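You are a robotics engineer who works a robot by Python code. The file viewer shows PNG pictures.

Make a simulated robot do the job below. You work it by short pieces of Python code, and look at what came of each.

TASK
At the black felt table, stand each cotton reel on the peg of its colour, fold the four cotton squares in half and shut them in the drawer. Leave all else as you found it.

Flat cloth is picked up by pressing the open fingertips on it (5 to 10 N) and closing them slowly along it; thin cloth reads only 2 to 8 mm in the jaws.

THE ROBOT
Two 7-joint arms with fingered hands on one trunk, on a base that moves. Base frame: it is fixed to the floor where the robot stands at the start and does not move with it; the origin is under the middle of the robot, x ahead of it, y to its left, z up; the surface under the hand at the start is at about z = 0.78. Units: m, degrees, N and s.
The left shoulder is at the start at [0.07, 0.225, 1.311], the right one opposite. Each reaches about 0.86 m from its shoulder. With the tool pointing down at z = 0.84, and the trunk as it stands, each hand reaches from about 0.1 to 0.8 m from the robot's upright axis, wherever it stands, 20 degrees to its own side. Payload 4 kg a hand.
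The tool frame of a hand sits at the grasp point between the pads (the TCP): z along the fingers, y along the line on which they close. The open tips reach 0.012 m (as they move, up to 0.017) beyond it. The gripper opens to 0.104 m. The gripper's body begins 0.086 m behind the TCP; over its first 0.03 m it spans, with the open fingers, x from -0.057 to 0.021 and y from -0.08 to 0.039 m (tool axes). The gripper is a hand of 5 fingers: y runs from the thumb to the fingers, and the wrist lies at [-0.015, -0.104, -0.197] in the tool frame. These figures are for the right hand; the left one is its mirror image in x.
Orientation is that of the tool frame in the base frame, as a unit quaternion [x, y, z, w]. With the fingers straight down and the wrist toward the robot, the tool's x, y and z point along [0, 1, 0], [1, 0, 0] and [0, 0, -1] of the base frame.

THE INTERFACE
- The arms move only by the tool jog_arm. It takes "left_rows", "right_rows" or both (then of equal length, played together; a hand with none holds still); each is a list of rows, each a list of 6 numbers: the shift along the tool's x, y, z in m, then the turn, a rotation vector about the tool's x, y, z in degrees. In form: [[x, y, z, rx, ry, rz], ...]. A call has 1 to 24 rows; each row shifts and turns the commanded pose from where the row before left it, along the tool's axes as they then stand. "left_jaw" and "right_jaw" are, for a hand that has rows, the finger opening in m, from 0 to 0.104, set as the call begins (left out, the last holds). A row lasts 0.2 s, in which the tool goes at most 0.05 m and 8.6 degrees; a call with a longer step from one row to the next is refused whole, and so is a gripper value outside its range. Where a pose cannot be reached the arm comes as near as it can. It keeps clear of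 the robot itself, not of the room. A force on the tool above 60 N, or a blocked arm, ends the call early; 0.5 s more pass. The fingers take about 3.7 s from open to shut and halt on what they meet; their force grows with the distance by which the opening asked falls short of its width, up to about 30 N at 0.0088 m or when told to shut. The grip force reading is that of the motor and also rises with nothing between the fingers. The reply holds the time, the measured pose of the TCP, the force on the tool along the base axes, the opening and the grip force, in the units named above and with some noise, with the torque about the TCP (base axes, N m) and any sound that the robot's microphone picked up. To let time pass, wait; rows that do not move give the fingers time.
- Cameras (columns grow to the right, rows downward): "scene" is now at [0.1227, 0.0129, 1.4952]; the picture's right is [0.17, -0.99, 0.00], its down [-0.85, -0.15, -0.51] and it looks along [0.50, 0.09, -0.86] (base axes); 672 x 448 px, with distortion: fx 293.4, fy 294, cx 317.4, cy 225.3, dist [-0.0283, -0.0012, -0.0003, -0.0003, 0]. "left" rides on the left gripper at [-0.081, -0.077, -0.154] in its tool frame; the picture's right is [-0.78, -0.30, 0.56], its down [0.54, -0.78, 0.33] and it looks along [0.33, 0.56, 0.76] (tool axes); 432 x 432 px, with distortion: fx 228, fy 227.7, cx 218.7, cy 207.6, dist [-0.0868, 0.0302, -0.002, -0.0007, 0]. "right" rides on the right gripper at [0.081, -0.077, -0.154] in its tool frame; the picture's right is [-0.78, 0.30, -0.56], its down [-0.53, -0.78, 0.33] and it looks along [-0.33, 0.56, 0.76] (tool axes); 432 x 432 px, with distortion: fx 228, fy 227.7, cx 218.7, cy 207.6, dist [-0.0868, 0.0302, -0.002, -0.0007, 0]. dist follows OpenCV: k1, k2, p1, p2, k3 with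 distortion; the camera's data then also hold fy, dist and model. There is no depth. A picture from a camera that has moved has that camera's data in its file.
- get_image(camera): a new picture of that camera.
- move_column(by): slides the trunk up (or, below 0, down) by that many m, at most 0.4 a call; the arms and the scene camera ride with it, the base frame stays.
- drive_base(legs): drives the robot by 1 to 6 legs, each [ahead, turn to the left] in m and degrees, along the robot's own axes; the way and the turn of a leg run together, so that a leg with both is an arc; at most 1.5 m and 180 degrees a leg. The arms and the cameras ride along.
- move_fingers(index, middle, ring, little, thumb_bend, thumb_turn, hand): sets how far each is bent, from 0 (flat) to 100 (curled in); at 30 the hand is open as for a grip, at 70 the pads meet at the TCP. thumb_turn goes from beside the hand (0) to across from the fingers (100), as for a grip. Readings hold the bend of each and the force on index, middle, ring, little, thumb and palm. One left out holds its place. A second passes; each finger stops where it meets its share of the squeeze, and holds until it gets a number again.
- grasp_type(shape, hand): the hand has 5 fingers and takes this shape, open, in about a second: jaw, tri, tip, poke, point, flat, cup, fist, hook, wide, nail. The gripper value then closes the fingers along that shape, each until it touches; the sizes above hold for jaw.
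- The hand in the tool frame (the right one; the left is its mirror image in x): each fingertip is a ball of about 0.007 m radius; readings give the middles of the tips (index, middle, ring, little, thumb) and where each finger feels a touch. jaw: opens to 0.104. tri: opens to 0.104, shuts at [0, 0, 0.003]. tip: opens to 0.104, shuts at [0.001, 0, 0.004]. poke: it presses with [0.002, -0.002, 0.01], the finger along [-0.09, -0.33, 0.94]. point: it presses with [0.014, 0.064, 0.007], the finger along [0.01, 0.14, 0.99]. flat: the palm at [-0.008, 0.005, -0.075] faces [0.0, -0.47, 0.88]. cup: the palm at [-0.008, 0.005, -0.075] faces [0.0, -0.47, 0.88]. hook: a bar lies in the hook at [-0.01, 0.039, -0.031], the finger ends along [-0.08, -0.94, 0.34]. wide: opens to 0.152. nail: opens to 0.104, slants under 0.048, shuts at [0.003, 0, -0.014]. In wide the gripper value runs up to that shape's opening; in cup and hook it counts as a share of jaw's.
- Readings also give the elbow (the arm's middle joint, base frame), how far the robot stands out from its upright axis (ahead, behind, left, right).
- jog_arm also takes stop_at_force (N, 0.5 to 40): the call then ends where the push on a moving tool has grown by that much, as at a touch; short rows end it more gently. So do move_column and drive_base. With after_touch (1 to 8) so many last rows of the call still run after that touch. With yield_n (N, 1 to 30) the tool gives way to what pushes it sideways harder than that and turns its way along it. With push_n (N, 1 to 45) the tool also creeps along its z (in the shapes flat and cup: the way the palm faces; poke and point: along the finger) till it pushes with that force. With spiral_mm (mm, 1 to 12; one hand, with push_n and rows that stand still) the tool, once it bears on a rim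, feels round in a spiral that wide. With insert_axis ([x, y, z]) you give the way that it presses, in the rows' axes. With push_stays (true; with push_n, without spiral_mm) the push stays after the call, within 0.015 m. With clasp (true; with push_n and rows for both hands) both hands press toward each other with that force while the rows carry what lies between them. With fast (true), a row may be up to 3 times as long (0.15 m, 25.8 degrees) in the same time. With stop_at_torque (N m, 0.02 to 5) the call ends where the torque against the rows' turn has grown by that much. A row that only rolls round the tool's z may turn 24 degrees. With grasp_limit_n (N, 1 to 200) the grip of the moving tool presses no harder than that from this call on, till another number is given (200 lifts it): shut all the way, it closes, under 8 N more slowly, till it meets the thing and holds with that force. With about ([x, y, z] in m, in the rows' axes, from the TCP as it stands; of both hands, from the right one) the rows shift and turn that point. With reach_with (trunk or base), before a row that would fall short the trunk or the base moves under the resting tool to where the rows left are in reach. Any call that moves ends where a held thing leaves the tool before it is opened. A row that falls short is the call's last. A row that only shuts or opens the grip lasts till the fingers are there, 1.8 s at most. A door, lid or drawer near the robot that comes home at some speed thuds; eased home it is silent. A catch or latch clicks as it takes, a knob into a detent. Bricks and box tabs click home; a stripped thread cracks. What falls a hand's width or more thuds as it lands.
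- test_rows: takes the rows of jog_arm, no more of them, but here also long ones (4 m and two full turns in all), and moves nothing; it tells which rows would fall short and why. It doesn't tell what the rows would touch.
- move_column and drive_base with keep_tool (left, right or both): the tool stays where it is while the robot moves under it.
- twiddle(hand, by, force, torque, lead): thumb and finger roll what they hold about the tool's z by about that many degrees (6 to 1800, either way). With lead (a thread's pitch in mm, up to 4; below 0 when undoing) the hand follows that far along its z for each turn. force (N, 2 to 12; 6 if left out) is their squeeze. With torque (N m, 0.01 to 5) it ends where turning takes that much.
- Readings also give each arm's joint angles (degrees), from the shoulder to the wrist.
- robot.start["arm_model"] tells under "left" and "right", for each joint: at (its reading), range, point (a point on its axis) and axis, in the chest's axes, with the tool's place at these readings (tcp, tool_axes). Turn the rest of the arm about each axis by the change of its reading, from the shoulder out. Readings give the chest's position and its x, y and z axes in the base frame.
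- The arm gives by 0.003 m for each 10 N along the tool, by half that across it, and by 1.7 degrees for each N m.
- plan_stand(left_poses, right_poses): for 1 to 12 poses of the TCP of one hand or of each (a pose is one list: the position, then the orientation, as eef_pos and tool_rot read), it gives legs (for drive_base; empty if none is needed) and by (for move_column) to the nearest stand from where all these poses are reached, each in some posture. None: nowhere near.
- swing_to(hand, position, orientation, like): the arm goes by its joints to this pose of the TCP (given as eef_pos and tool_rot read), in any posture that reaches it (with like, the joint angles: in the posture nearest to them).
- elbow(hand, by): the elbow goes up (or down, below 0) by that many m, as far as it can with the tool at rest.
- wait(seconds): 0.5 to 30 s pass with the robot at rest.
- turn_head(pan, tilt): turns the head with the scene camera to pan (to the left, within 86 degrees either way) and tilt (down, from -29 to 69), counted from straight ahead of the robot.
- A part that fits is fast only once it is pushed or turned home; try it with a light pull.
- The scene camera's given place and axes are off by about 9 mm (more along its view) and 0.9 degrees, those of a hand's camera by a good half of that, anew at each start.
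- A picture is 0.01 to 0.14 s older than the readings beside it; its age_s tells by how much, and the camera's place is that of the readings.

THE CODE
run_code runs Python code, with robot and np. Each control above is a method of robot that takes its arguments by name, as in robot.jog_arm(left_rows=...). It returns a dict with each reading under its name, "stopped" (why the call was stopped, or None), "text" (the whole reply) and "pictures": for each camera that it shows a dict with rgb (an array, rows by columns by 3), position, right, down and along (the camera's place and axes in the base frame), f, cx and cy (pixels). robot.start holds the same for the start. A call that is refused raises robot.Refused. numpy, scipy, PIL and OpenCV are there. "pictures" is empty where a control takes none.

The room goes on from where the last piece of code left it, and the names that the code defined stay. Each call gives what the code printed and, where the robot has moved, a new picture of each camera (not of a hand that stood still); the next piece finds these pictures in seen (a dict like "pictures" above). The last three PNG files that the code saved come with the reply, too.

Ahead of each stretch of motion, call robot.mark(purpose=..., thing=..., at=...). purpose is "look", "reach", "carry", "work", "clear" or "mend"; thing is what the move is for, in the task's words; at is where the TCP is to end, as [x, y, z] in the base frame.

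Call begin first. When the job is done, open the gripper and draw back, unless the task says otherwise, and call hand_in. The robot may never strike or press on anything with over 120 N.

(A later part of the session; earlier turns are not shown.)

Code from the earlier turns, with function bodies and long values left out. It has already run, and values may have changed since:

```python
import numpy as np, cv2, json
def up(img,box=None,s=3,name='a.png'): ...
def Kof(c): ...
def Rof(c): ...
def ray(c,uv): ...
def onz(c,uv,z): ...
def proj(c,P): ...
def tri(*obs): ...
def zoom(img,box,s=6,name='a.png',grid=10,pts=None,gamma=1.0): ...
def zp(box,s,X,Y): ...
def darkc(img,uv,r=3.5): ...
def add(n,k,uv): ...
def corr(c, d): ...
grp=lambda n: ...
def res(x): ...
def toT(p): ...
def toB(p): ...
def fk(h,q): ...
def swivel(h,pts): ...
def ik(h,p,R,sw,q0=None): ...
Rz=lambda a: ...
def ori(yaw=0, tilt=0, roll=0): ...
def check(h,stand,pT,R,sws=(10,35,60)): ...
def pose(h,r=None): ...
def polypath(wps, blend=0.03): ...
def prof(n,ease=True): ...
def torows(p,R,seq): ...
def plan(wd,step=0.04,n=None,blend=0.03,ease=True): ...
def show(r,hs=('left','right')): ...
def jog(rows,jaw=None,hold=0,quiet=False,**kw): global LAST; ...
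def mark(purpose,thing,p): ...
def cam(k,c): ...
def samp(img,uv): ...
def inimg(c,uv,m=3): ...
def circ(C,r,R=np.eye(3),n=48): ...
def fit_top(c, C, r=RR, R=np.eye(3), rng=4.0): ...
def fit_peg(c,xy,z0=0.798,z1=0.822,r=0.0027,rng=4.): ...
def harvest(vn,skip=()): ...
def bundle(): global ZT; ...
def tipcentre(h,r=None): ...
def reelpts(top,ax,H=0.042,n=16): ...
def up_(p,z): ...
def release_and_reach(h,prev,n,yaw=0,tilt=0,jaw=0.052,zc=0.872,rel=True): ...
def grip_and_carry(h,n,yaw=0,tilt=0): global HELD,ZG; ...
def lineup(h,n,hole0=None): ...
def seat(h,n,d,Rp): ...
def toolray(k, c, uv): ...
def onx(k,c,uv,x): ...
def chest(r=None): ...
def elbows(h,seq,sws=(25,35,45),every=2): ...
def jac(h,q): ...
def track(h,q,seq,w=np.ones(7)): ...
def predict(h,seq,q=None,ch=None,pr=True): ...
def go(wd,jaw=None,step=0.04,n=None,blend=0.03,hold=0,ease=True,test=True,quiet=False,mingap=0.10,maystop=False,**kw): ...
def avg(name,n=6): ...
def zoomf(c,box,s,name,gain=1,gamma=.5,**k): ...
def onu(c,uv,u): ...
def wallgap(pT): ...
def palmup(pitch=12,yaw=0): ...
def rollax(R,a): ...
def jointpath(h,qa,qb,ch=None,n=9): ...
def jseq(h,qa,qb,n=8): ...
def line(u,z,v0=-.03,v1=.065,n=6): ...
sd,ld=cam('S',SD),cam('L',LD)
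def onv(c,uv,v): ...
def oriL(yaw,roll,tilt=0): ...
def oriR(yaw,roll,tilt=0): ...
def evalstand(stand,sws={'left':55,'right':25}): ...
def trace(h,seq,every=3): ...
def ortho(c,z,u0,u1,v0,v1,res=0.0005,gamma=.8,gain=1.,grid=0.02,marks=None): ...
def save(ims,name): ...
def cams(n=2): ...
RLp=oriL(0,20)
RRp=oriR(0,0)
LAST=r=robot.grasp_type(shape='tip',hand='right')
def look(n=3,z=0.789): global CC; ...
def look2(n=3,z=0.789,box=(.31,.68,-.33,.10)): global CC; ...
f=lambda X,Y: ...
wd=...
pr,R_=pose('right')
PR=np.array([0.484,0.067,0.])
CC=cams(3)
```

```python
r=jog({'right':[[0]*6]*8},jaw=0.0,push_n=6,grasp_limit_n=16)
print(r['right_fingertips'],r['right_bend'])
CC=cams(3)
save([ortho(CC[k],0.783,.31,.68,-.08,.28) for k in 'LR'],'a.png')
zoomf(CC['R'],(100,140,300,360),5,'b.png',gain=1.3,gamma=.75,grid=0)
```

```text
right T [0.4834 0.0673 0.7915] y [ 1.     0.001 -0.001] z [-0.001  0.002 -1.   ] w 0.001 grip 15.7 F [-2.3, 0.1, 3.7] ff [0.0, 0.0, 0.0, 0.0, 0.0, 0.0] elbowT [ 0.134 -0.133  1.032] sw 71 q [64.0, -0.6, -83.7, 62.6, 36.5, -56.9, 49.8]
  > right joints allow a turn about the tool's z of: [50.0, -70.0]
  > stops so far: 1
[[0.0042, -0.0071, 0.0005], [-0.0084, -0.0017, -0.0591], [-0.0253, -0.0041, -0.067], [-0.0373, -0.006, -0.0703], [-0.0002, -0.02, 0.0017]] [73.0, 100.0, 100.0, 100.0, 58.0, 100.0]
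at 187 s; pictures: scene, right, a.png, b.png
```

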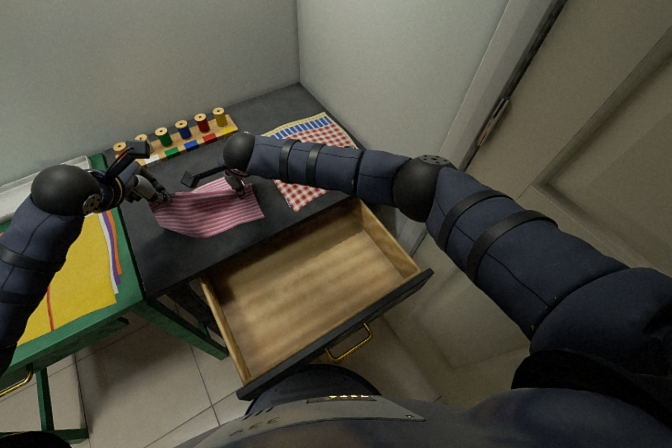

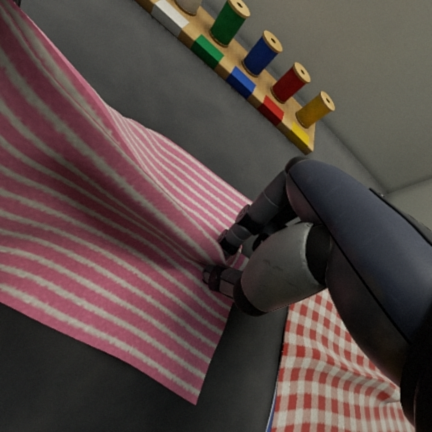

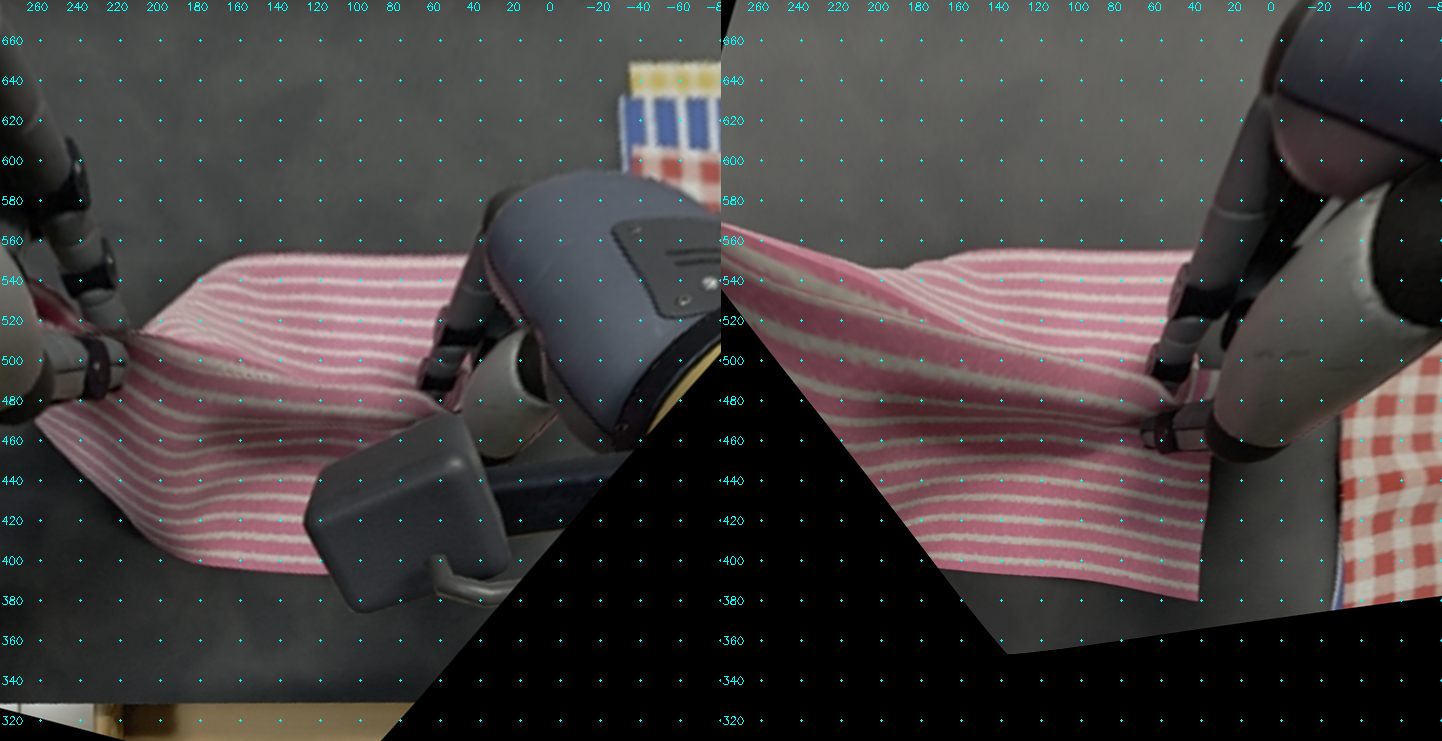

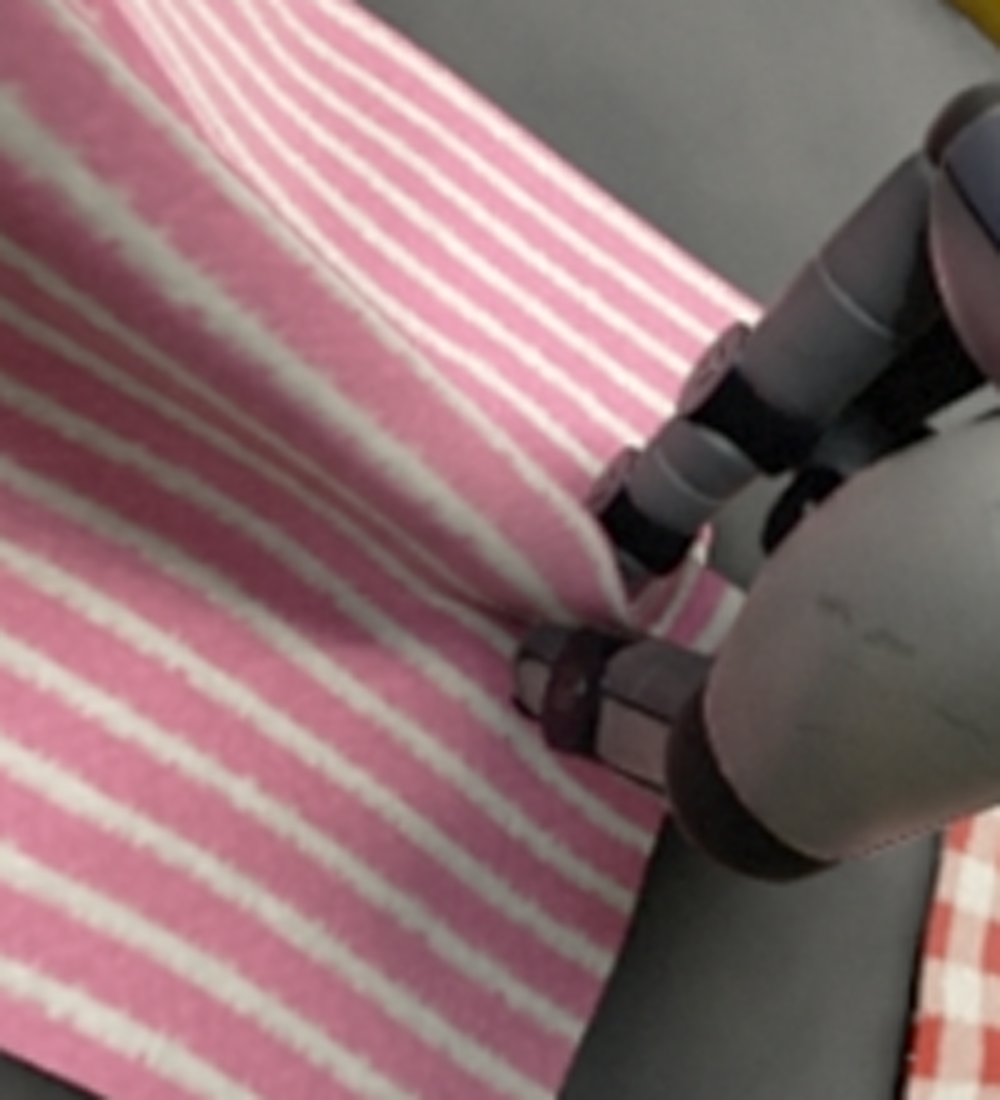

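```python
mark('work','pink cotton square',toB([0.475,0.052,0.915]))
r=go({'left':[(toB([0.462,0.222,0.915]),RLp)],'right':[(toB([0.474,0.052,0.915]),RRp)]},step=0.016)
print(r['left_fingertips'],r['right_fingertips'])
CC=cams(3)
zoomf(CC['S'],(100,110,340,290),5,'a.png',gain=1.1,gamma=.8)
```

```text
pred right elbow gap 0.119 at [ 0.14  -0.171  1.086] wrist gap 0.342 low [ 0.133 -0.135  1.034] end sw 72 margin j2 23 q [ 74.   5. -78.  76.  44. -70.  49.]
left T [0.4624 0.222  0.915 ] y [1.    0.004 0.002] z [ 0.003 -0.342 -0.94 ] w 0.0061 grip 20.1 F [0.6, -0.8, -1.1] ff [0.0, 0.0, 0.1, 0.1, 0.1, 0.0] elbowT [0.215 0.546 0.963] sw 50 q [22.6, 45.6, -19.7, 121.6, 32.7, -83.5, 65.5]
right T [0.4746 0.0519 0.9138] y [ 1.    -0.    -0.002] z [-0.002 -0.007 -1.   ] w 0.0009 grip 15.5 F [-1.7, 1.6, 0.2] ff [0.0, 0.0, 0.0, 0.0, 0.0, 0.0] elbowT [ 0.141 -0.17   1.085] sw 72 q [73.7, 4.6, -77.9, 76.0, 44.3, -70.9, 48.8]
  > left joints allow a turn about the tool's z of: [230.0, -100.0]
  > right joints allow a turn about the tool's z of: [70.0, -80.0]
  > stops so far: 1
[[-0.0011, 0.0066, 0.0024], [0.0091, -0.0022, -0.0593], [0.0245, -0.0045, -0.0648], [0.0367, -0.0056, -0.0698], [-0.0011, -0.0073, 0.0019]] [[0.0042, -0.0071, 0.0005], [-0.0084, -0.0017, -0.0591], [-0.0253, -0.0041, -0.067], [-0.0373, -0.006, -0.0703], [-0.0002, -0.02, 0.0017]]
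at 190 s; pictures: scene, right, left, a.png
```

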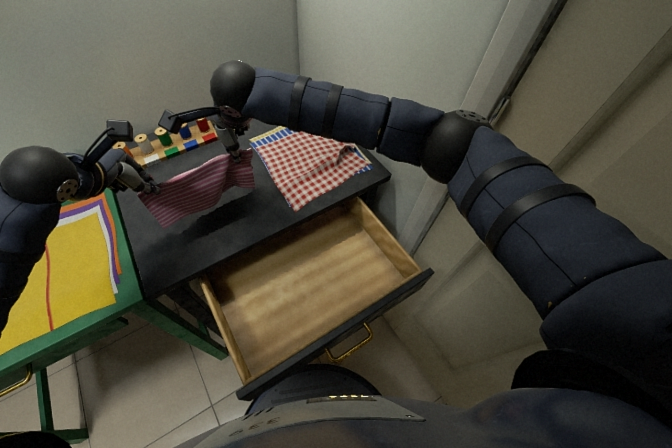

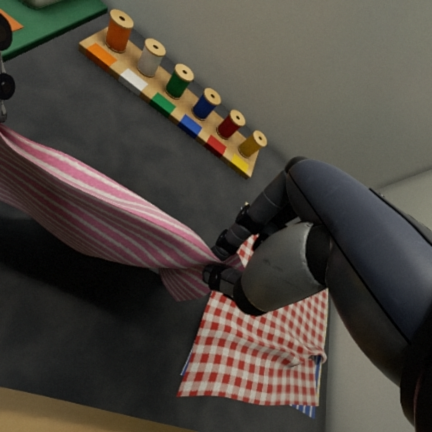

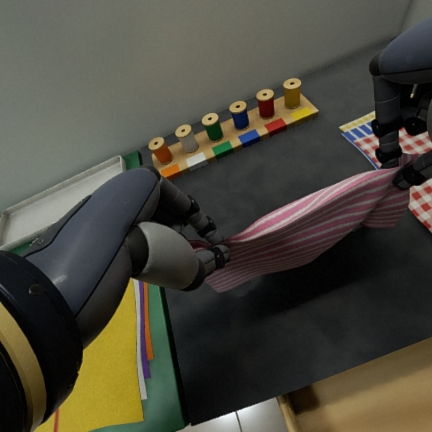

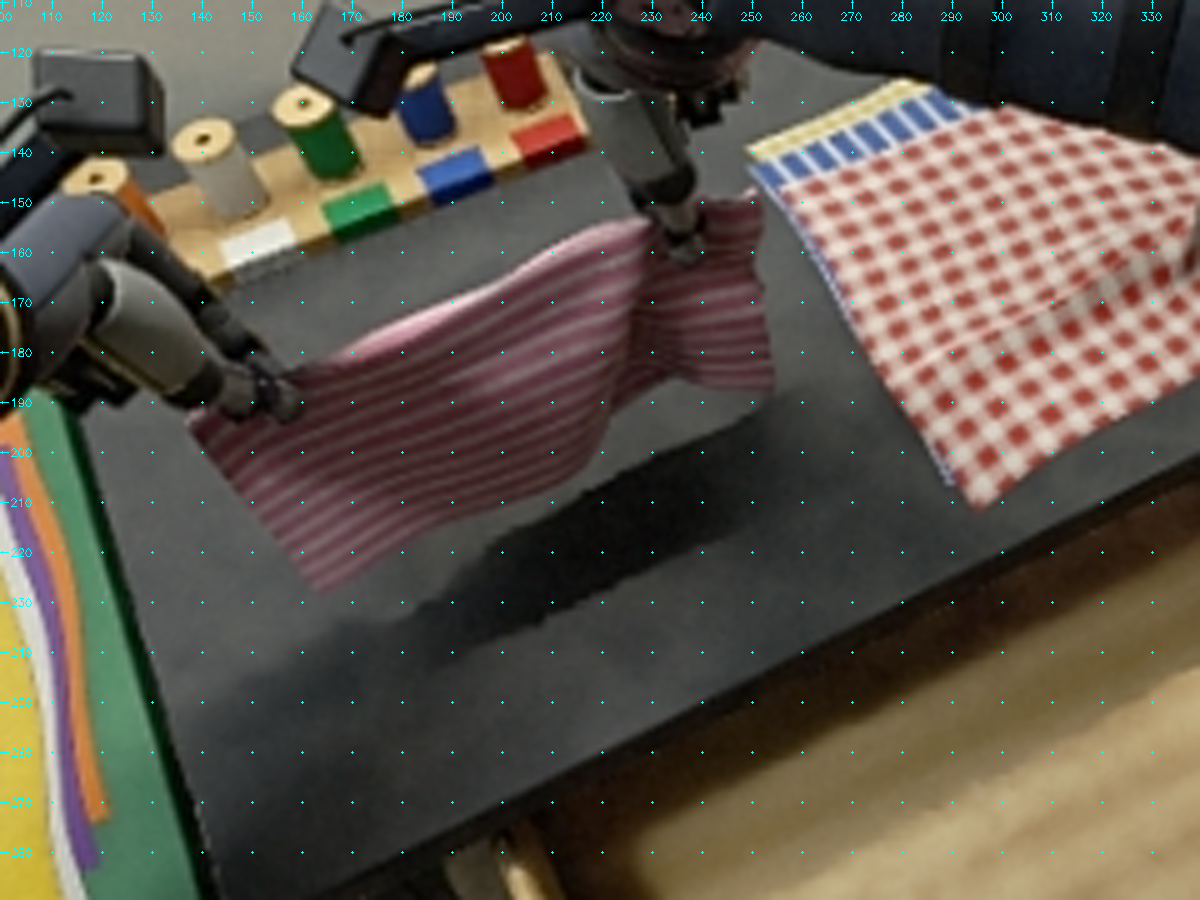

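```python
f=lambda X,Y: zp((100,110),5,X,Y)
for n,s_,o in[('bottom left',f(320,592),[(CC['L'],(219,292))]),('bottom right',f(774,389),[(CC['R'],(177,301))]),('bottom mid',f(560,482),[])]:
    print(n,onu(CC['S'],s_,0.46),[ (toT(tri((CC['S'],s_),x)[0]),tri((CC['S'],s_),x)[1]) for x in o])
ZF=0.657
def laypath(vc,sep,uend=0.175,zf=ZF,hang=0.105,offR=0.012):
    pts=[(0.335,0.905,8),(0.292,0.85,12),(0.285,zf+hang+0.022,12),(0.245,zf+hang-0.008,10),(uend+0.025,zf+0.05,8),(uend,zf+0.016,8)]
    return {'left':[(toB([u,vc+sep/2,z]),oriL(0,20,t)) for u,z,t in pts],'right':[(toB([u+offR,vc-sep/2,z]),oriR(0,0,t)) for u,z,t in pts]}
c_,Rc_=chest(); p,R_=pose('right')
for vc in(0.02,):
    wd=laypath(vc,0.178); rows,seq=plan(wd,0.03,blend=0.025); print(len(rows['left']))
    predict('left',seq['left'])
    for sw0 in(72,45,35):
        q0,e,pts=ik('right',Rc_.T@(p-c_),Rc_.T@R_,sw0,LAST['right_joint angles']); print(sw0,toT(c_+Rc_@pts[3])); predict('right',seq['right'],q=q0)
    print(robot.test_rows(left_rows=rows['left'][:24],right_rows=rows['right'][:24])['text'])
```

```text
bottom left [0.46   0.2564 0.8021] [(array([0.4508, 0.2542, 0.8128]), [0.0, 0.0])]
bottom right [0.46   0.0313 0.8036] [(array([0.4388, 0.0355, 0.8288]), [0.0008, 0.0008])]
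bottom mid [0.46   0.1414 0.8044] []
18
  pred left elbow gap 0.748 at [0.196 0.46  0.902] wrist gap 0.479 low [0.064 0.499 0.869] end sw 11 margin j4 8 q [ -4.  26. -69. 114. -42. -75. 107.]
72 [ 0.1412 -0.1697  1.0854]
  pred right elbow gap -0.006 at [-0.034 -0.318  1.039] wrist gap 0.204 low [-0.13  -0.302  0.974] end sw 80 margin j4 24 q [ 31.  49. -88. 114. -12. -49.  77.]
45 [ 0.1264 -0.1272  1.0138]
  pred right elbow gap 0.050 at [-0.068 -0.262  0.943] wrist gap 0.204 low [-0.2   -0.246  0.921] end sw 56 margin j2 23 q [  5.  42. -55. 114.  -6. -46.  50.]
35 [ 0.1205 -0.1037  0.9937]
  pred right elbow gap 0.086 at [-0.078 -0.226  0.91 ] wrist gap 0.204 low [-0.15  -0.218  0.896] end sw 45 margin j2 19 q [ -3.  37. -44. 114.  -2. -46.  37.]
every row is in reach
left fingertips at the last pose, as now bent (base frame): [[0.165, 0.132, 0.672], [0.144, 0.16, 0.725], [0.14, 0.177, 0.725], [0.136, 0.189, 0.725], [0.151, 0.131, 0.671]]
right fingertips at the last pose, as now bent (base frame): [[0.187, -0.037, 0.671], [0.185, -0.05, 0.73], [0.184, -0.067, 0.737], [0.184, -0.079, 0.74], [0.175, -0.043, 0.667]]
at 190 s; pictures: scene
```

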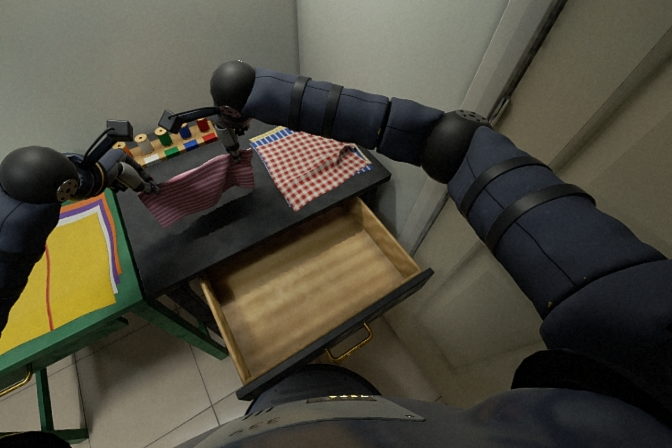

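```python
mark('carry','pink cotton square',toB([0.187,-0.069,0.673]))
LAST=r=robot.elbow(hand='right',by=-0.11); show(r,['right'])
wd=laypath(0.02,0.178,hang=0.108)
w1={h:wd[h][:3] for h in wd}
r=go(w1,step=0.025,blend=0.03)
CC=cams(3)
zoomf(CC['S'],(190,170,440,400),4,'a.png',gain=1.3,gamma=.7)
```

```text
right T [0.4744 0.0521 0.913 ] y [ 1.    -0.    -0.003] z [-0.003 -0.005 -1.   ] w 0.0009 grip 15.5 F [-1.4, -0.6, 0.2] ff [0.0, 0.0, 0.0, 0.1, 0.1, 0.0] elbowT [ 0.116 -0.082  0.98 ] sw 27 q [50.9, -8.7, -42.0, 75.9, 14.3, -84.7, 23.8]
  > stops so far: 1
  pred right elbow gap 0.123 at [-0.087 -0.189  0.886] wrist gap 0.204 low [-0.13  -0.181  0.876] end sw 32 margin j2 15 q [ 11.  24. -35. 116.  10. -63.  22.]
left T [0.2845 0.1089 0.7865] y [0.979 0.001 0.203] z [ 0.191 -0.341 -0.92 ] w 0.006 grip 20.0 F [0.5, -2.2, 0.3] ff [0.0, 0.0, 0.1, 0.0, 0.0, 0.0] elbowT [0.134 0.495 0.885] sw 34 q [8.3, 30.4, -58.2, 127.3, -24.6, -83.0, 91.2]
right T [ 0.2965 -0.0683  0.7866] y [ 0.978 -0.001  0.207] z [ 0.207  0.001 -0.978] w 0.0009 grip 16.0 F [0.0, 2.1, 2.1] ff [0.1, 0.0, 0.0, 0.0, 0.0, 0.0] elbowT [-0.119 -0.221  0.9  ] sw 43 q [17.2, 30.7, -44.6, 115.7, 10.0, -61.0, 32.8]
  > left joints allow a turn about the tool's z of: [360.0, -60.0]
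  > right joints allow a turn about the tool's z of: [80.0, -230.0]
  > stops so far: 1
at 196 s; pictures: scene, right, left, a.png
```

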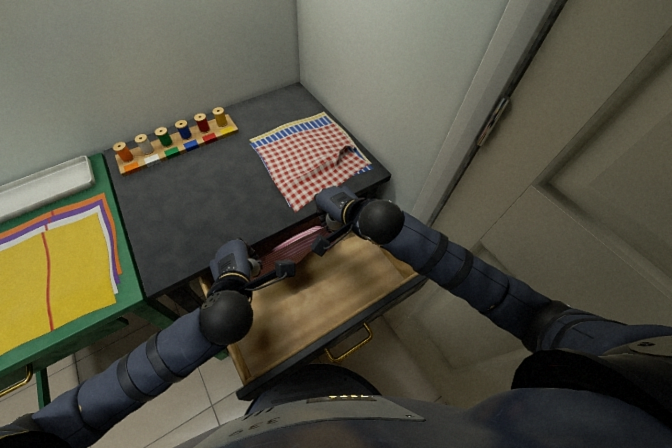

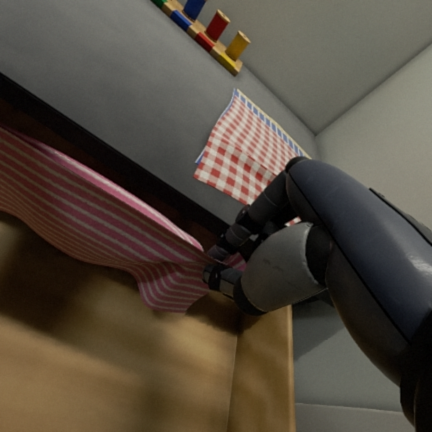

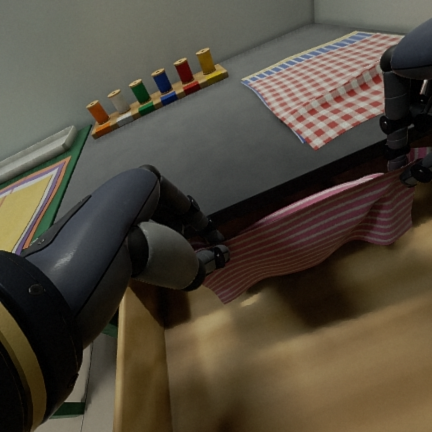

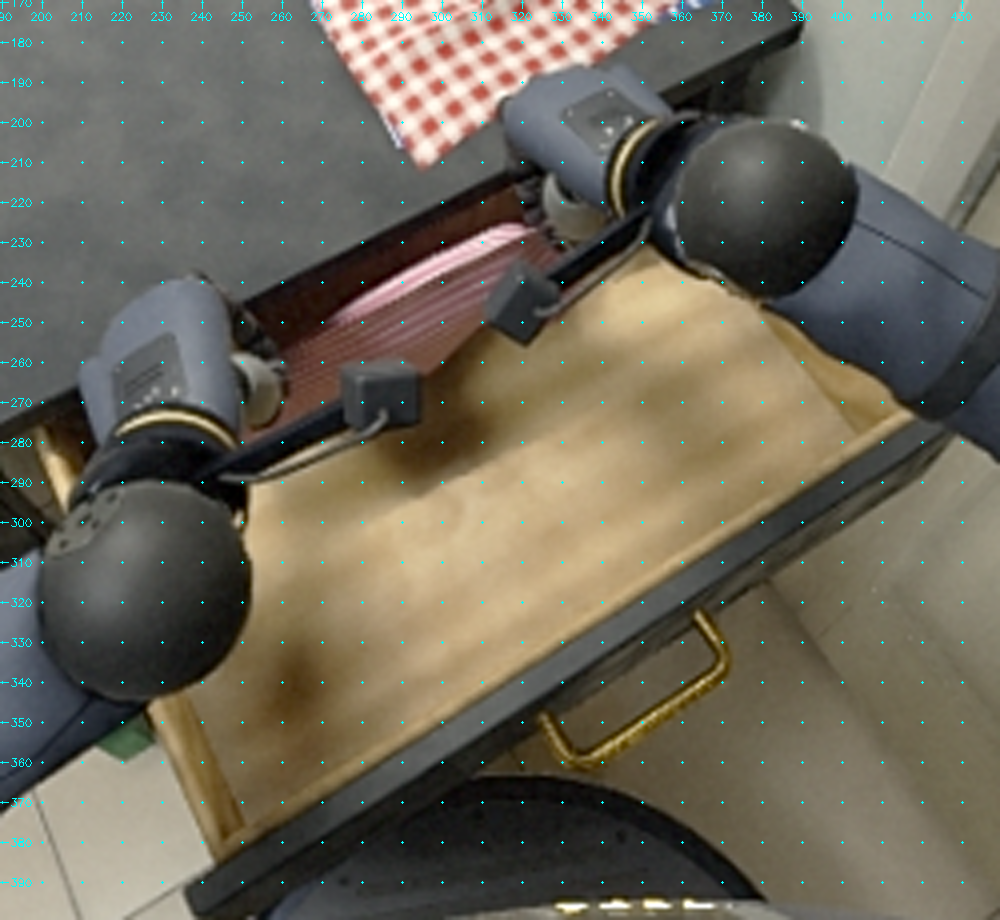

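```python
CC=cams(5)
a=zoomf(CC['R'],(100,230,330,432),3.2,'b.png',gain=1.8,gamma=.7,grid=10)
c_=zoomf(CC['L'],(100,230,330,432),3.2,'b.png',gain=1.8,gamma=.7,grid=10)
save([c_,a],'b.png')
zoomf(CC['L'],(300,150,432,330),5,'a.png',gain=1.8,gamma=.7,grid=10)
```

```text
at 196 s; pictures: b.png, a.png
```

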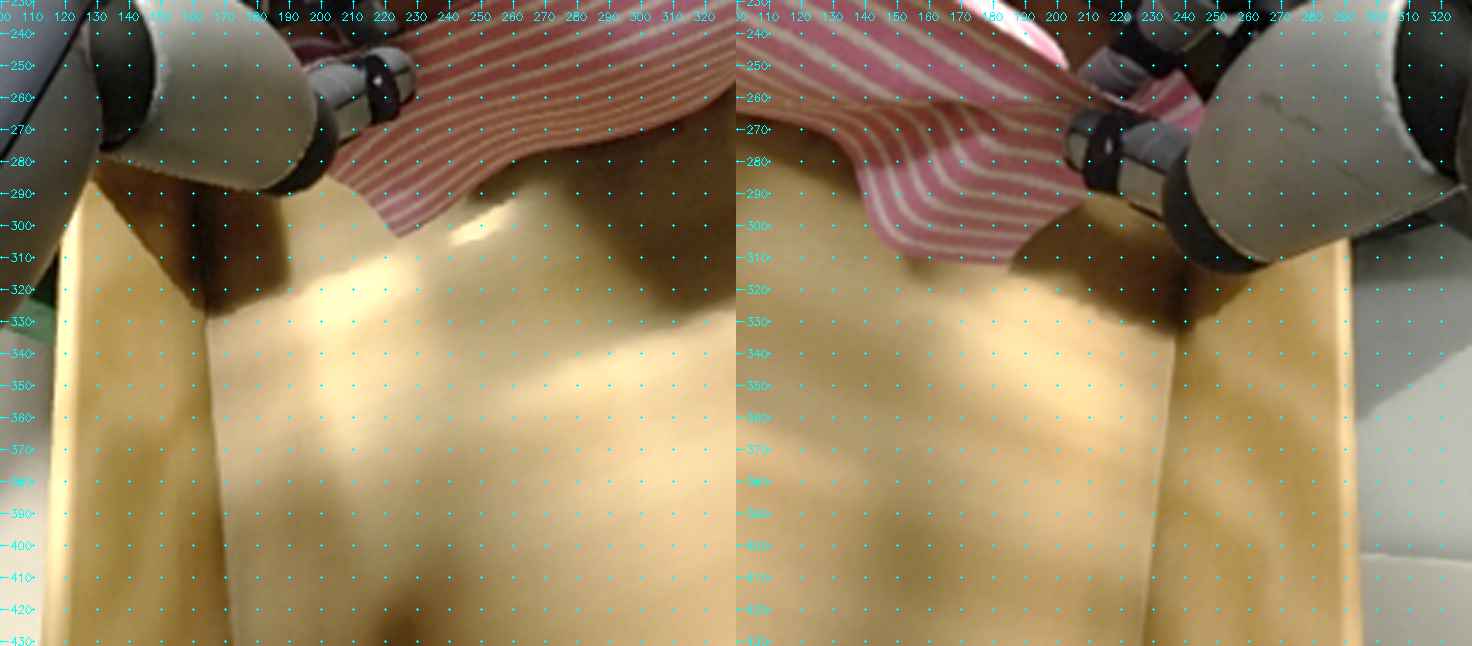

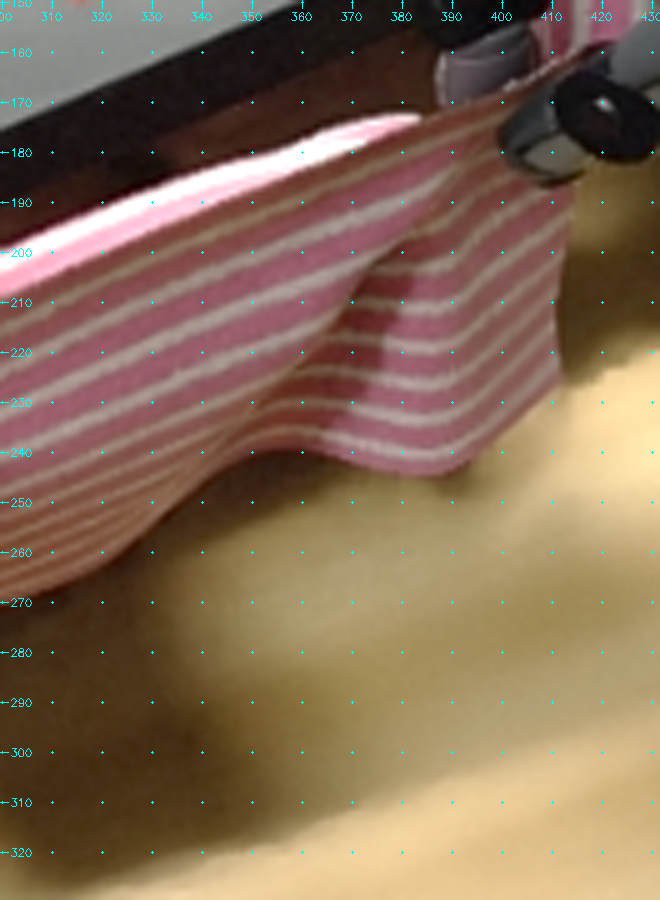

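```python
def vz(obs_):
    A=[];b=[]
    for c,uv in obs_:
        o,d=ray(c,uv); o,d=toT(o),toT(d); n=np.array([d[2],-d[1]]); n/=np.linalg.norm(n); A.append(n); b.append(n@o[1:])
    x=np.linalg.lstsq(np.array(A),np.array(b),rcond=None)[0]; return x,np.round(np.array(A)@x-b,4)
f=lambda X,Y: zp((215,160),4.5,X,Y)
print('right seam',vz([(CC['R'],(237,340)),(CC['R'],(227,425)),(sd,f(940,424)),(sd,f(795,207))]))
print('right rim',vz([(CC['R'],(287.5,320)),(CC['R'],(290,420)),(sd,f(1022,394)),(sd,f(785,58))]))
for z in(.65,.66,.67): print(z,toT(onz(CC['L'],(164.5,335),z)),toT(onz(CC['L'],(172.5,425),z)),toT(onz(CC['R'],(237,340),z)))
for z in(.735,.745): print(z,toT(onz(CC['L'],(124,310),z)),toT(onz(CC['L'],(118,420),z)),toT(onz(CC['R'],(287.5,320),z)))
print('right corner',[toT(x) if i==0 else x for i,x in enumerate(tri((CC['L'],(411.5,225.5)),(CC['R'],(184,313))))])
LAST=r=robot.elbow(hand='right',by=-0.04); show(r,['right'])
```

```text
right seam (array([-0.1877,  0.6769]), array([ 0.    , -0.    ,  0.0001, -0.0001]))
right rim (array([-0.1924,  0.7534]), array([ 0.0002, -0.0002,  0.0009, -0.0009]))
0.65 [0.2804 0.2367 0.65  ] [0.1846 0.2359 0.65  ] [ 0.2835 -0.2098  0.65  ]
0.66 [0.2765 0.2316 0.66  ] [0.1839 0.2308 0.66  ] [ 0.2801 -0.2016  0.66  ]
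0.67 [0.2726 0.2265 0.67  ] [0.1832 0.2258 0.67  ] [ 0.2766 -0.1934  0.67  ]
0.735 [0.2891 0.2404 0.735 ] [0.1934 0.2418 0.735 ] [ 0.2983 -0.2145  0.735 ]
0.745 [0.2833 0.2331 0.745 ] [0.192  0.2345 0.745 ] [ 0.2924 -0.2023  0.745 ]
right corner [array([ 0.2781, -0.1048,  0.6798]), [0.0006, 0.0006]]
right T [ 0.2965 -0.068   0.7869] y [ 0.979 -0.001  0.206] z [ 0.206  0.002 -0.979] w 0.0009 grip 16.1 F [0.3, 0.8, -0.1] ff [0.0, 0.1, 0.0, 0.1, 0.0, 0.0] elbowT [-0.134 -0.159  0.866] sw 27 q [8.2, 20.3, -31.5, 115.8, 9.5, -63.5, 17.2]
  > stops so far: 1
at 197 s; pictures: scene
```

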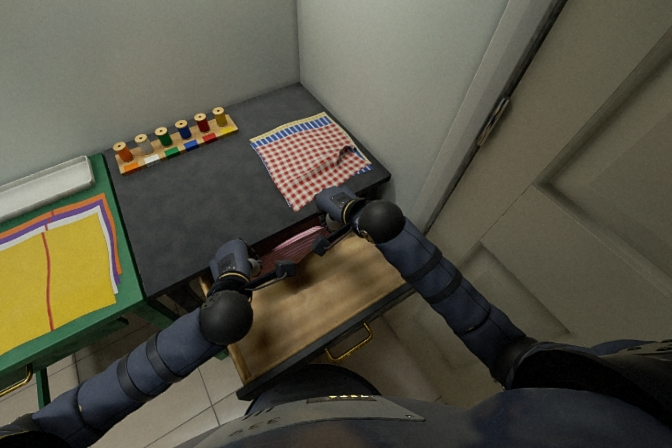

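```python
ZF=0.671
def both(pts,vc,sep,offR=0.012,offL=0.0,rl=20):
    return {'left':[(toB([u+offL,vc+sep/2,z]),oriL(0,rl,t)) for u,z,t in pts],'right':[(toB([u+offR,vc-sep/2,z]),oriR(0,0,t)) for u,z,t in pts]}
mark('carry','pink cotton square',toB([0.19,-0.07,0.692]))
r=go(both([(0.24,0.766,9),(0.20,0.73,6),(0.178,0.693,4)],0.02,0.18),step=0.012,blend=0.02)
def lookD(z=0.675,n=3):
    global CC
    CC=cams(n)
    save([ortho(CC[k],z,.09,.36,-.16,.20,gain=1.5,gamma=.7) for k in 'LR'],'a.png')
lookD()
```

```text
pred right elbow gap 0.147 at [-0.194 -0.165  0.872] wrist gap 0.205 low [-0.136 -0.159  0.867] end sw 31 margin j4 24 q [ -8.  28. -31. 117.   6. -55.  19.]
left T [0.1786 0.1092 0.6922] y [ 0.997 -0.008  0.083] z [ 0.075 -0.341 -0.937] w 0.006 grip 20.2 F [0.8, -3.8, 0.9] ff [0.0, 0.0, 0.0, 0.0, 0.0, 0.0] elbowT [0.073 0.502 0.872] sw 15 q [-2.7, 27.1, -67.0, 118.4, -35.7, -77.4, 102.4]
right T [ 0.1906 -0.0702  0.6928] y [ 0.997 -0.006  0.078] z [ 0.078 -0.004 -0.997] w 0.0009 grip 16.1 F [0.4, 3.8, 2.0] ff [0.0, 0.1, 0.0, 0.0, 0.0, 0.0] elbowT [-0.23  -0.159  0.877] sw 31 q [-8.5, 27.4, -31.1, 117.0, 5.6, -54.8, 19.2]
  > left joints allow a turn about the tool's z of: [350.0, -80.0]
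  > right joints allow a turn about the tool's z of: [50.0, -260.0]
  > stops so far: 1
at 200 s; pictures: scene, right, left, a.png
```

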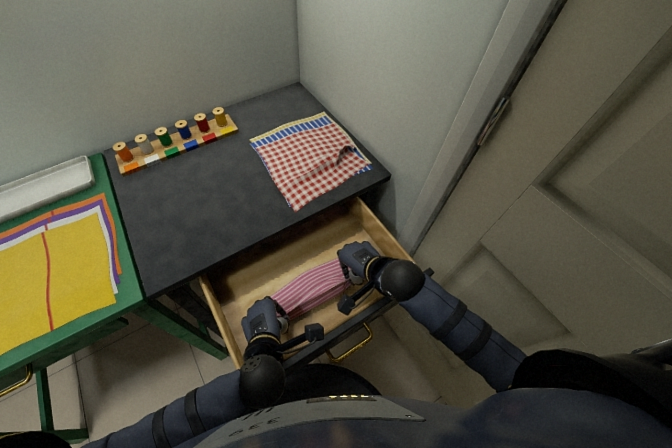

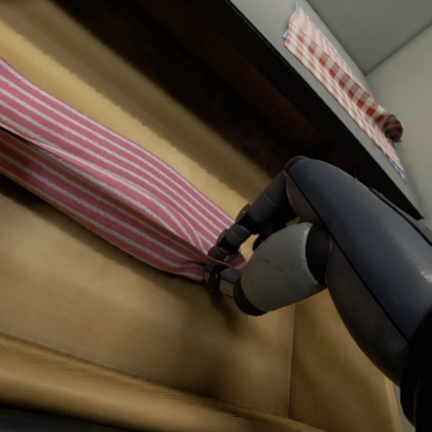

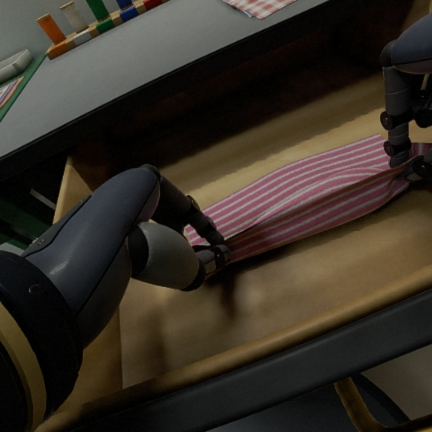

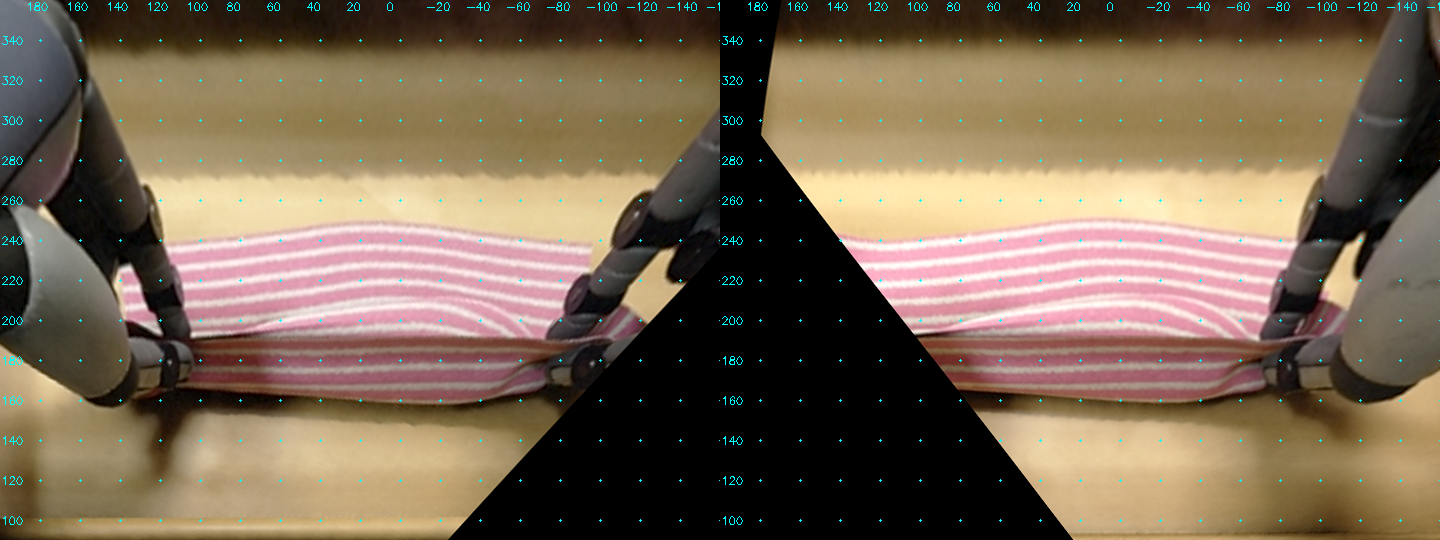

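```python
r=go(both([(0.165,0.686,4)],0.02,0.178),n=3)
mark('clear','pink cotton square',toB([0.19,-0.07,0.80]))
r=jog({'left':[[0]*6],'right':[[0]*6]},jaw=0.024)
r=go(both([(0.165,0.73,6),(0.20,0.80,10)],0.02,0.178),step=0.025)
lookD(z=0.672)
zoomf(CC['S'],(190,170,440,400),4,'b.png',gain=1.3,gamma=.7)
```

```text
pred right elbow gap 0.151 at [-0.242 -0.161  0.881] wrist gap 0.224 low [-0.233 -0.16   0.877] end sw 32 margin j4 27 q [-11.  28. -31. 117.   5. -53.  19.]
left T [0.165  0.1099 0.6853] y [0.998 0.001 0.061] z [ 0.058 -0.339 -0.939] w 0.006 grip 20.3 F [2.2, -3.2, 2.0] ff [0.0, 0.1, 0.1, 0.0, 0.1, 0.1] elbowT [0.064 0.501 0.87 ] sw 12 q [-4.2, 26.4, -67.5, 117.7, -36.6, -77.5, 103.5]
right T [ 0.1779 -0.0689  0.6858] y [0.998 0.001 0.07 ] z [ 0.07   0.002 -0.998] w 0.0009 grip 16.3 F [1.4, 2.3, 1.3] ff [0.1, 0.2, 0.1, 0.0, 0.0, 0.0] elbowT [-0.241 -0.161  0.881] sw 32 q [-10.5, 28.5, -30.9, 117.4, 5.5, -53.2, 19.3]
  > left joints allow a turn about the tool's z of: [350.0, -80.0]
  > right joints allow a turn about the tool's z of: [50.0, -270.0]
  > stops so far: 1
left T [0.1656 0.1106 0.6857] y [0.998 0.001 0.061] z [ 0.058 -0.339 -0.939] w 0.0207 grip 0.0 F [1.2, -0.2, 0.8] ff [0.0, 0.1, 0.0, 0.0, 0.0, 0.0] elbowT [0.064 0.502 0.87 ] sw 12 q [-4.2, 26.5, -67.4, 117.9, -36.6, -77.5, 103.4]
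right T [ 0.1773 -0.0695  0.6858] y [0.998 0.002 0.068] z [ 0.068  0.001 -0.998] w 0.024 grip 0.0 F [0.9, -0.3, 2.4] ff [0.0, 0.0, 0.1, 0.0, 0.0, 0.1] elbowT [-0.241 -0.162  0.881] sw 32 q [-10.5, 28.6, -30.9, 117.4, 5.7, -53.2, 19.2]
  > left joints allow a turn about the tool's z of: [350.0, -80.0]
  > right joints allow a turn about the tool's z of: [50.0, -270.0]
  > stops so far: 1
  pred right elbow gap 0.137 at [-0.205 -0.175  0.877] wrist gap 0.221 low [-0.205 -0.175  0.877] end sw 31 margin j4 13 q [ -3.  28. -29. 131.   9. -67.  20.]
left T [0.1994 0.1083 0.801 ] y [0.984 0.001 0.176] z [ 0.165 -0.346 -0.924] w 0.0207 grip 0.1 F [-1.0, 0.9, -2.5] ff [0.0, 0.0, 0.0, 0.1, 0.0, 0.1] elbowT [0.086 0.487 0.869] sw 16 q [0.5, 25.5, -65.5, 134.4, -36.6, -91.2, 90.1]
right T [ 0.2119 -0.069   0.8001] y [0.986 0.001 0.167] z [ 0.167  0.002 -0.986] w 0.024 grip 0.0 F [-1.0, -1.3, -0.3] ff [0.0, 0.0, 0.0, 0.0, 0.1, 0.0] elbowT [-0.204 -0.175  0.878] sw 31 q [-2.8, 28.1, -28.6, 130.9, 9.7, -67.7, 19.6]
  > left joints allow a turn about the tool's z of: [140.0, -50.0]
  > right joints allow a turn about the tool's z of: [60.0, -280.0]
  > stops so far: 1
at 205 s; pictures: scene, right, left, a.png, b.png
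```

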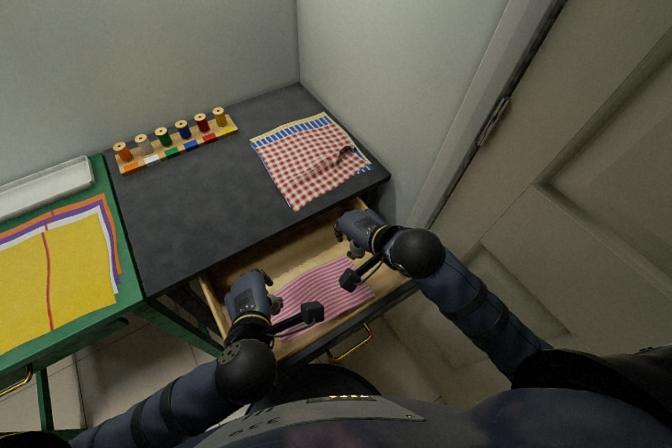

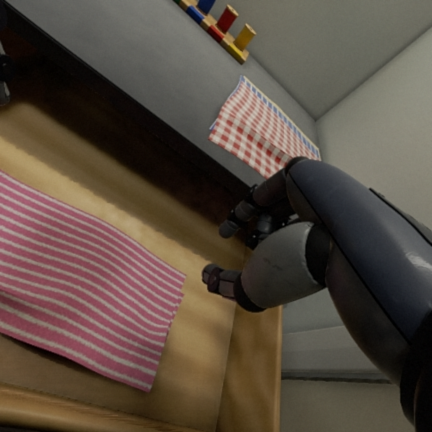

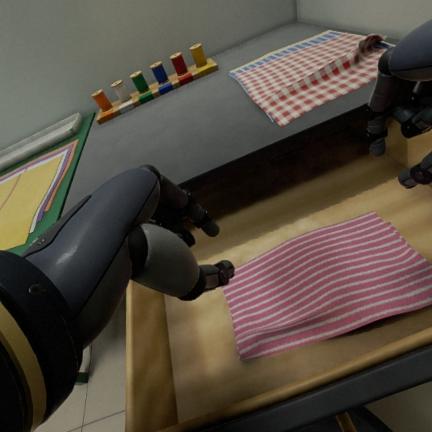

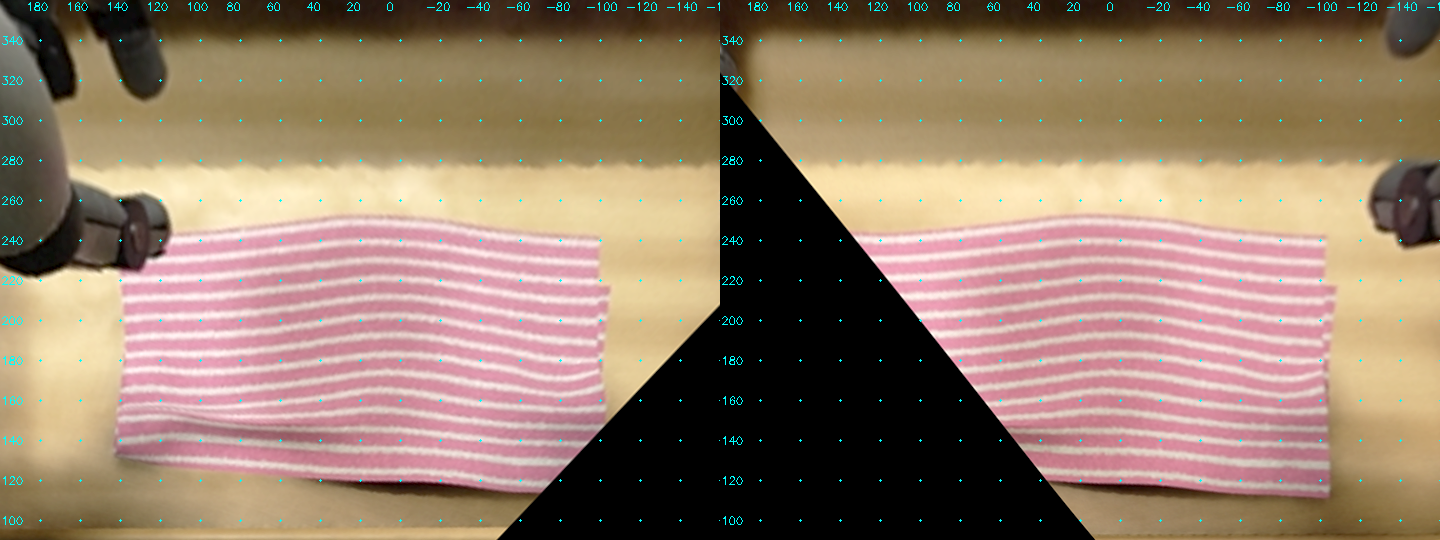

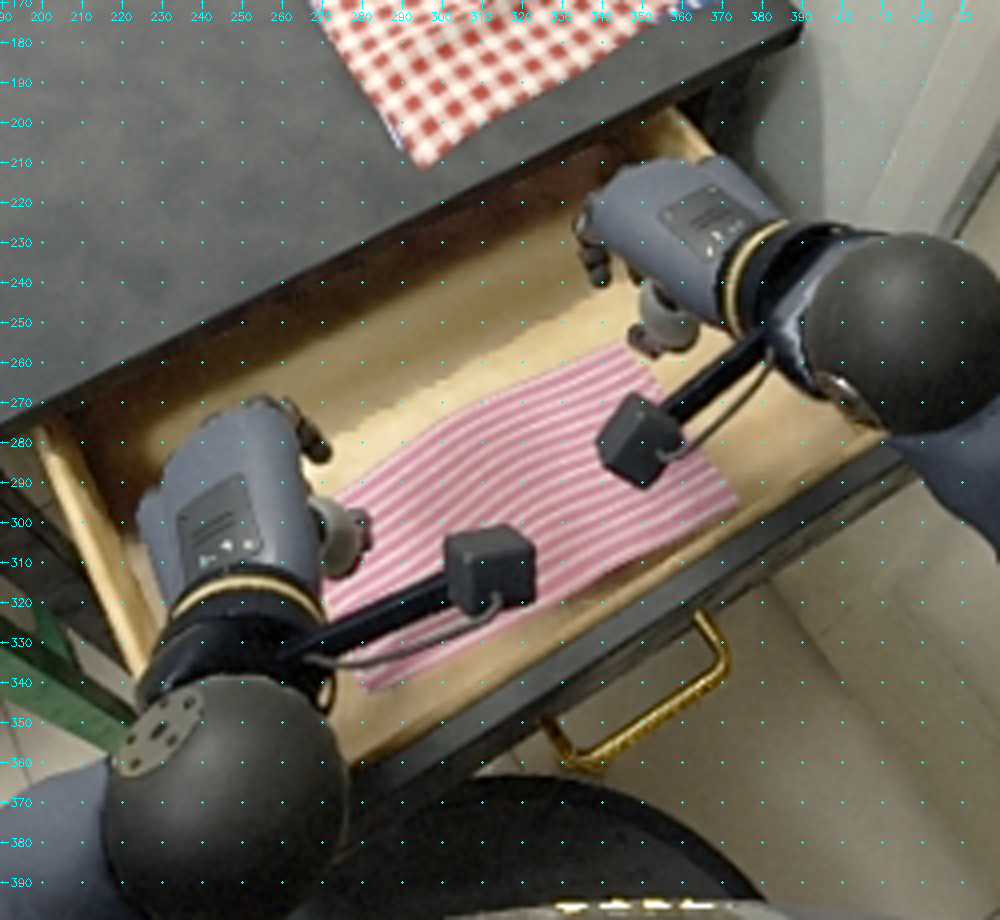

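```python
CC=cams(8)
a=zoomf(CC['R'],(60,230,220,410),5,'a.png',gain=1.8,gamma=.75,grid=10)
c_=zoomf(CC['L'],(200,220,320,400),5,'a.png',gain=1.8,gamma=.75,grid=10)
save([c_,a],'a.png')
zoomf(CC['S'],(260,245,385,355),9,'b.png',gain=1.2,gamma=.8)
for k in 'SLR': print(k,toT(CC[k]['position']))
```

```text
S [-0.0187  0.1405  1.3602]
L [0.0833 0.0855 0.9657]
R [0.1097 0.0102 0.9372]
at 205 s; pictures: a.png, b.png
```

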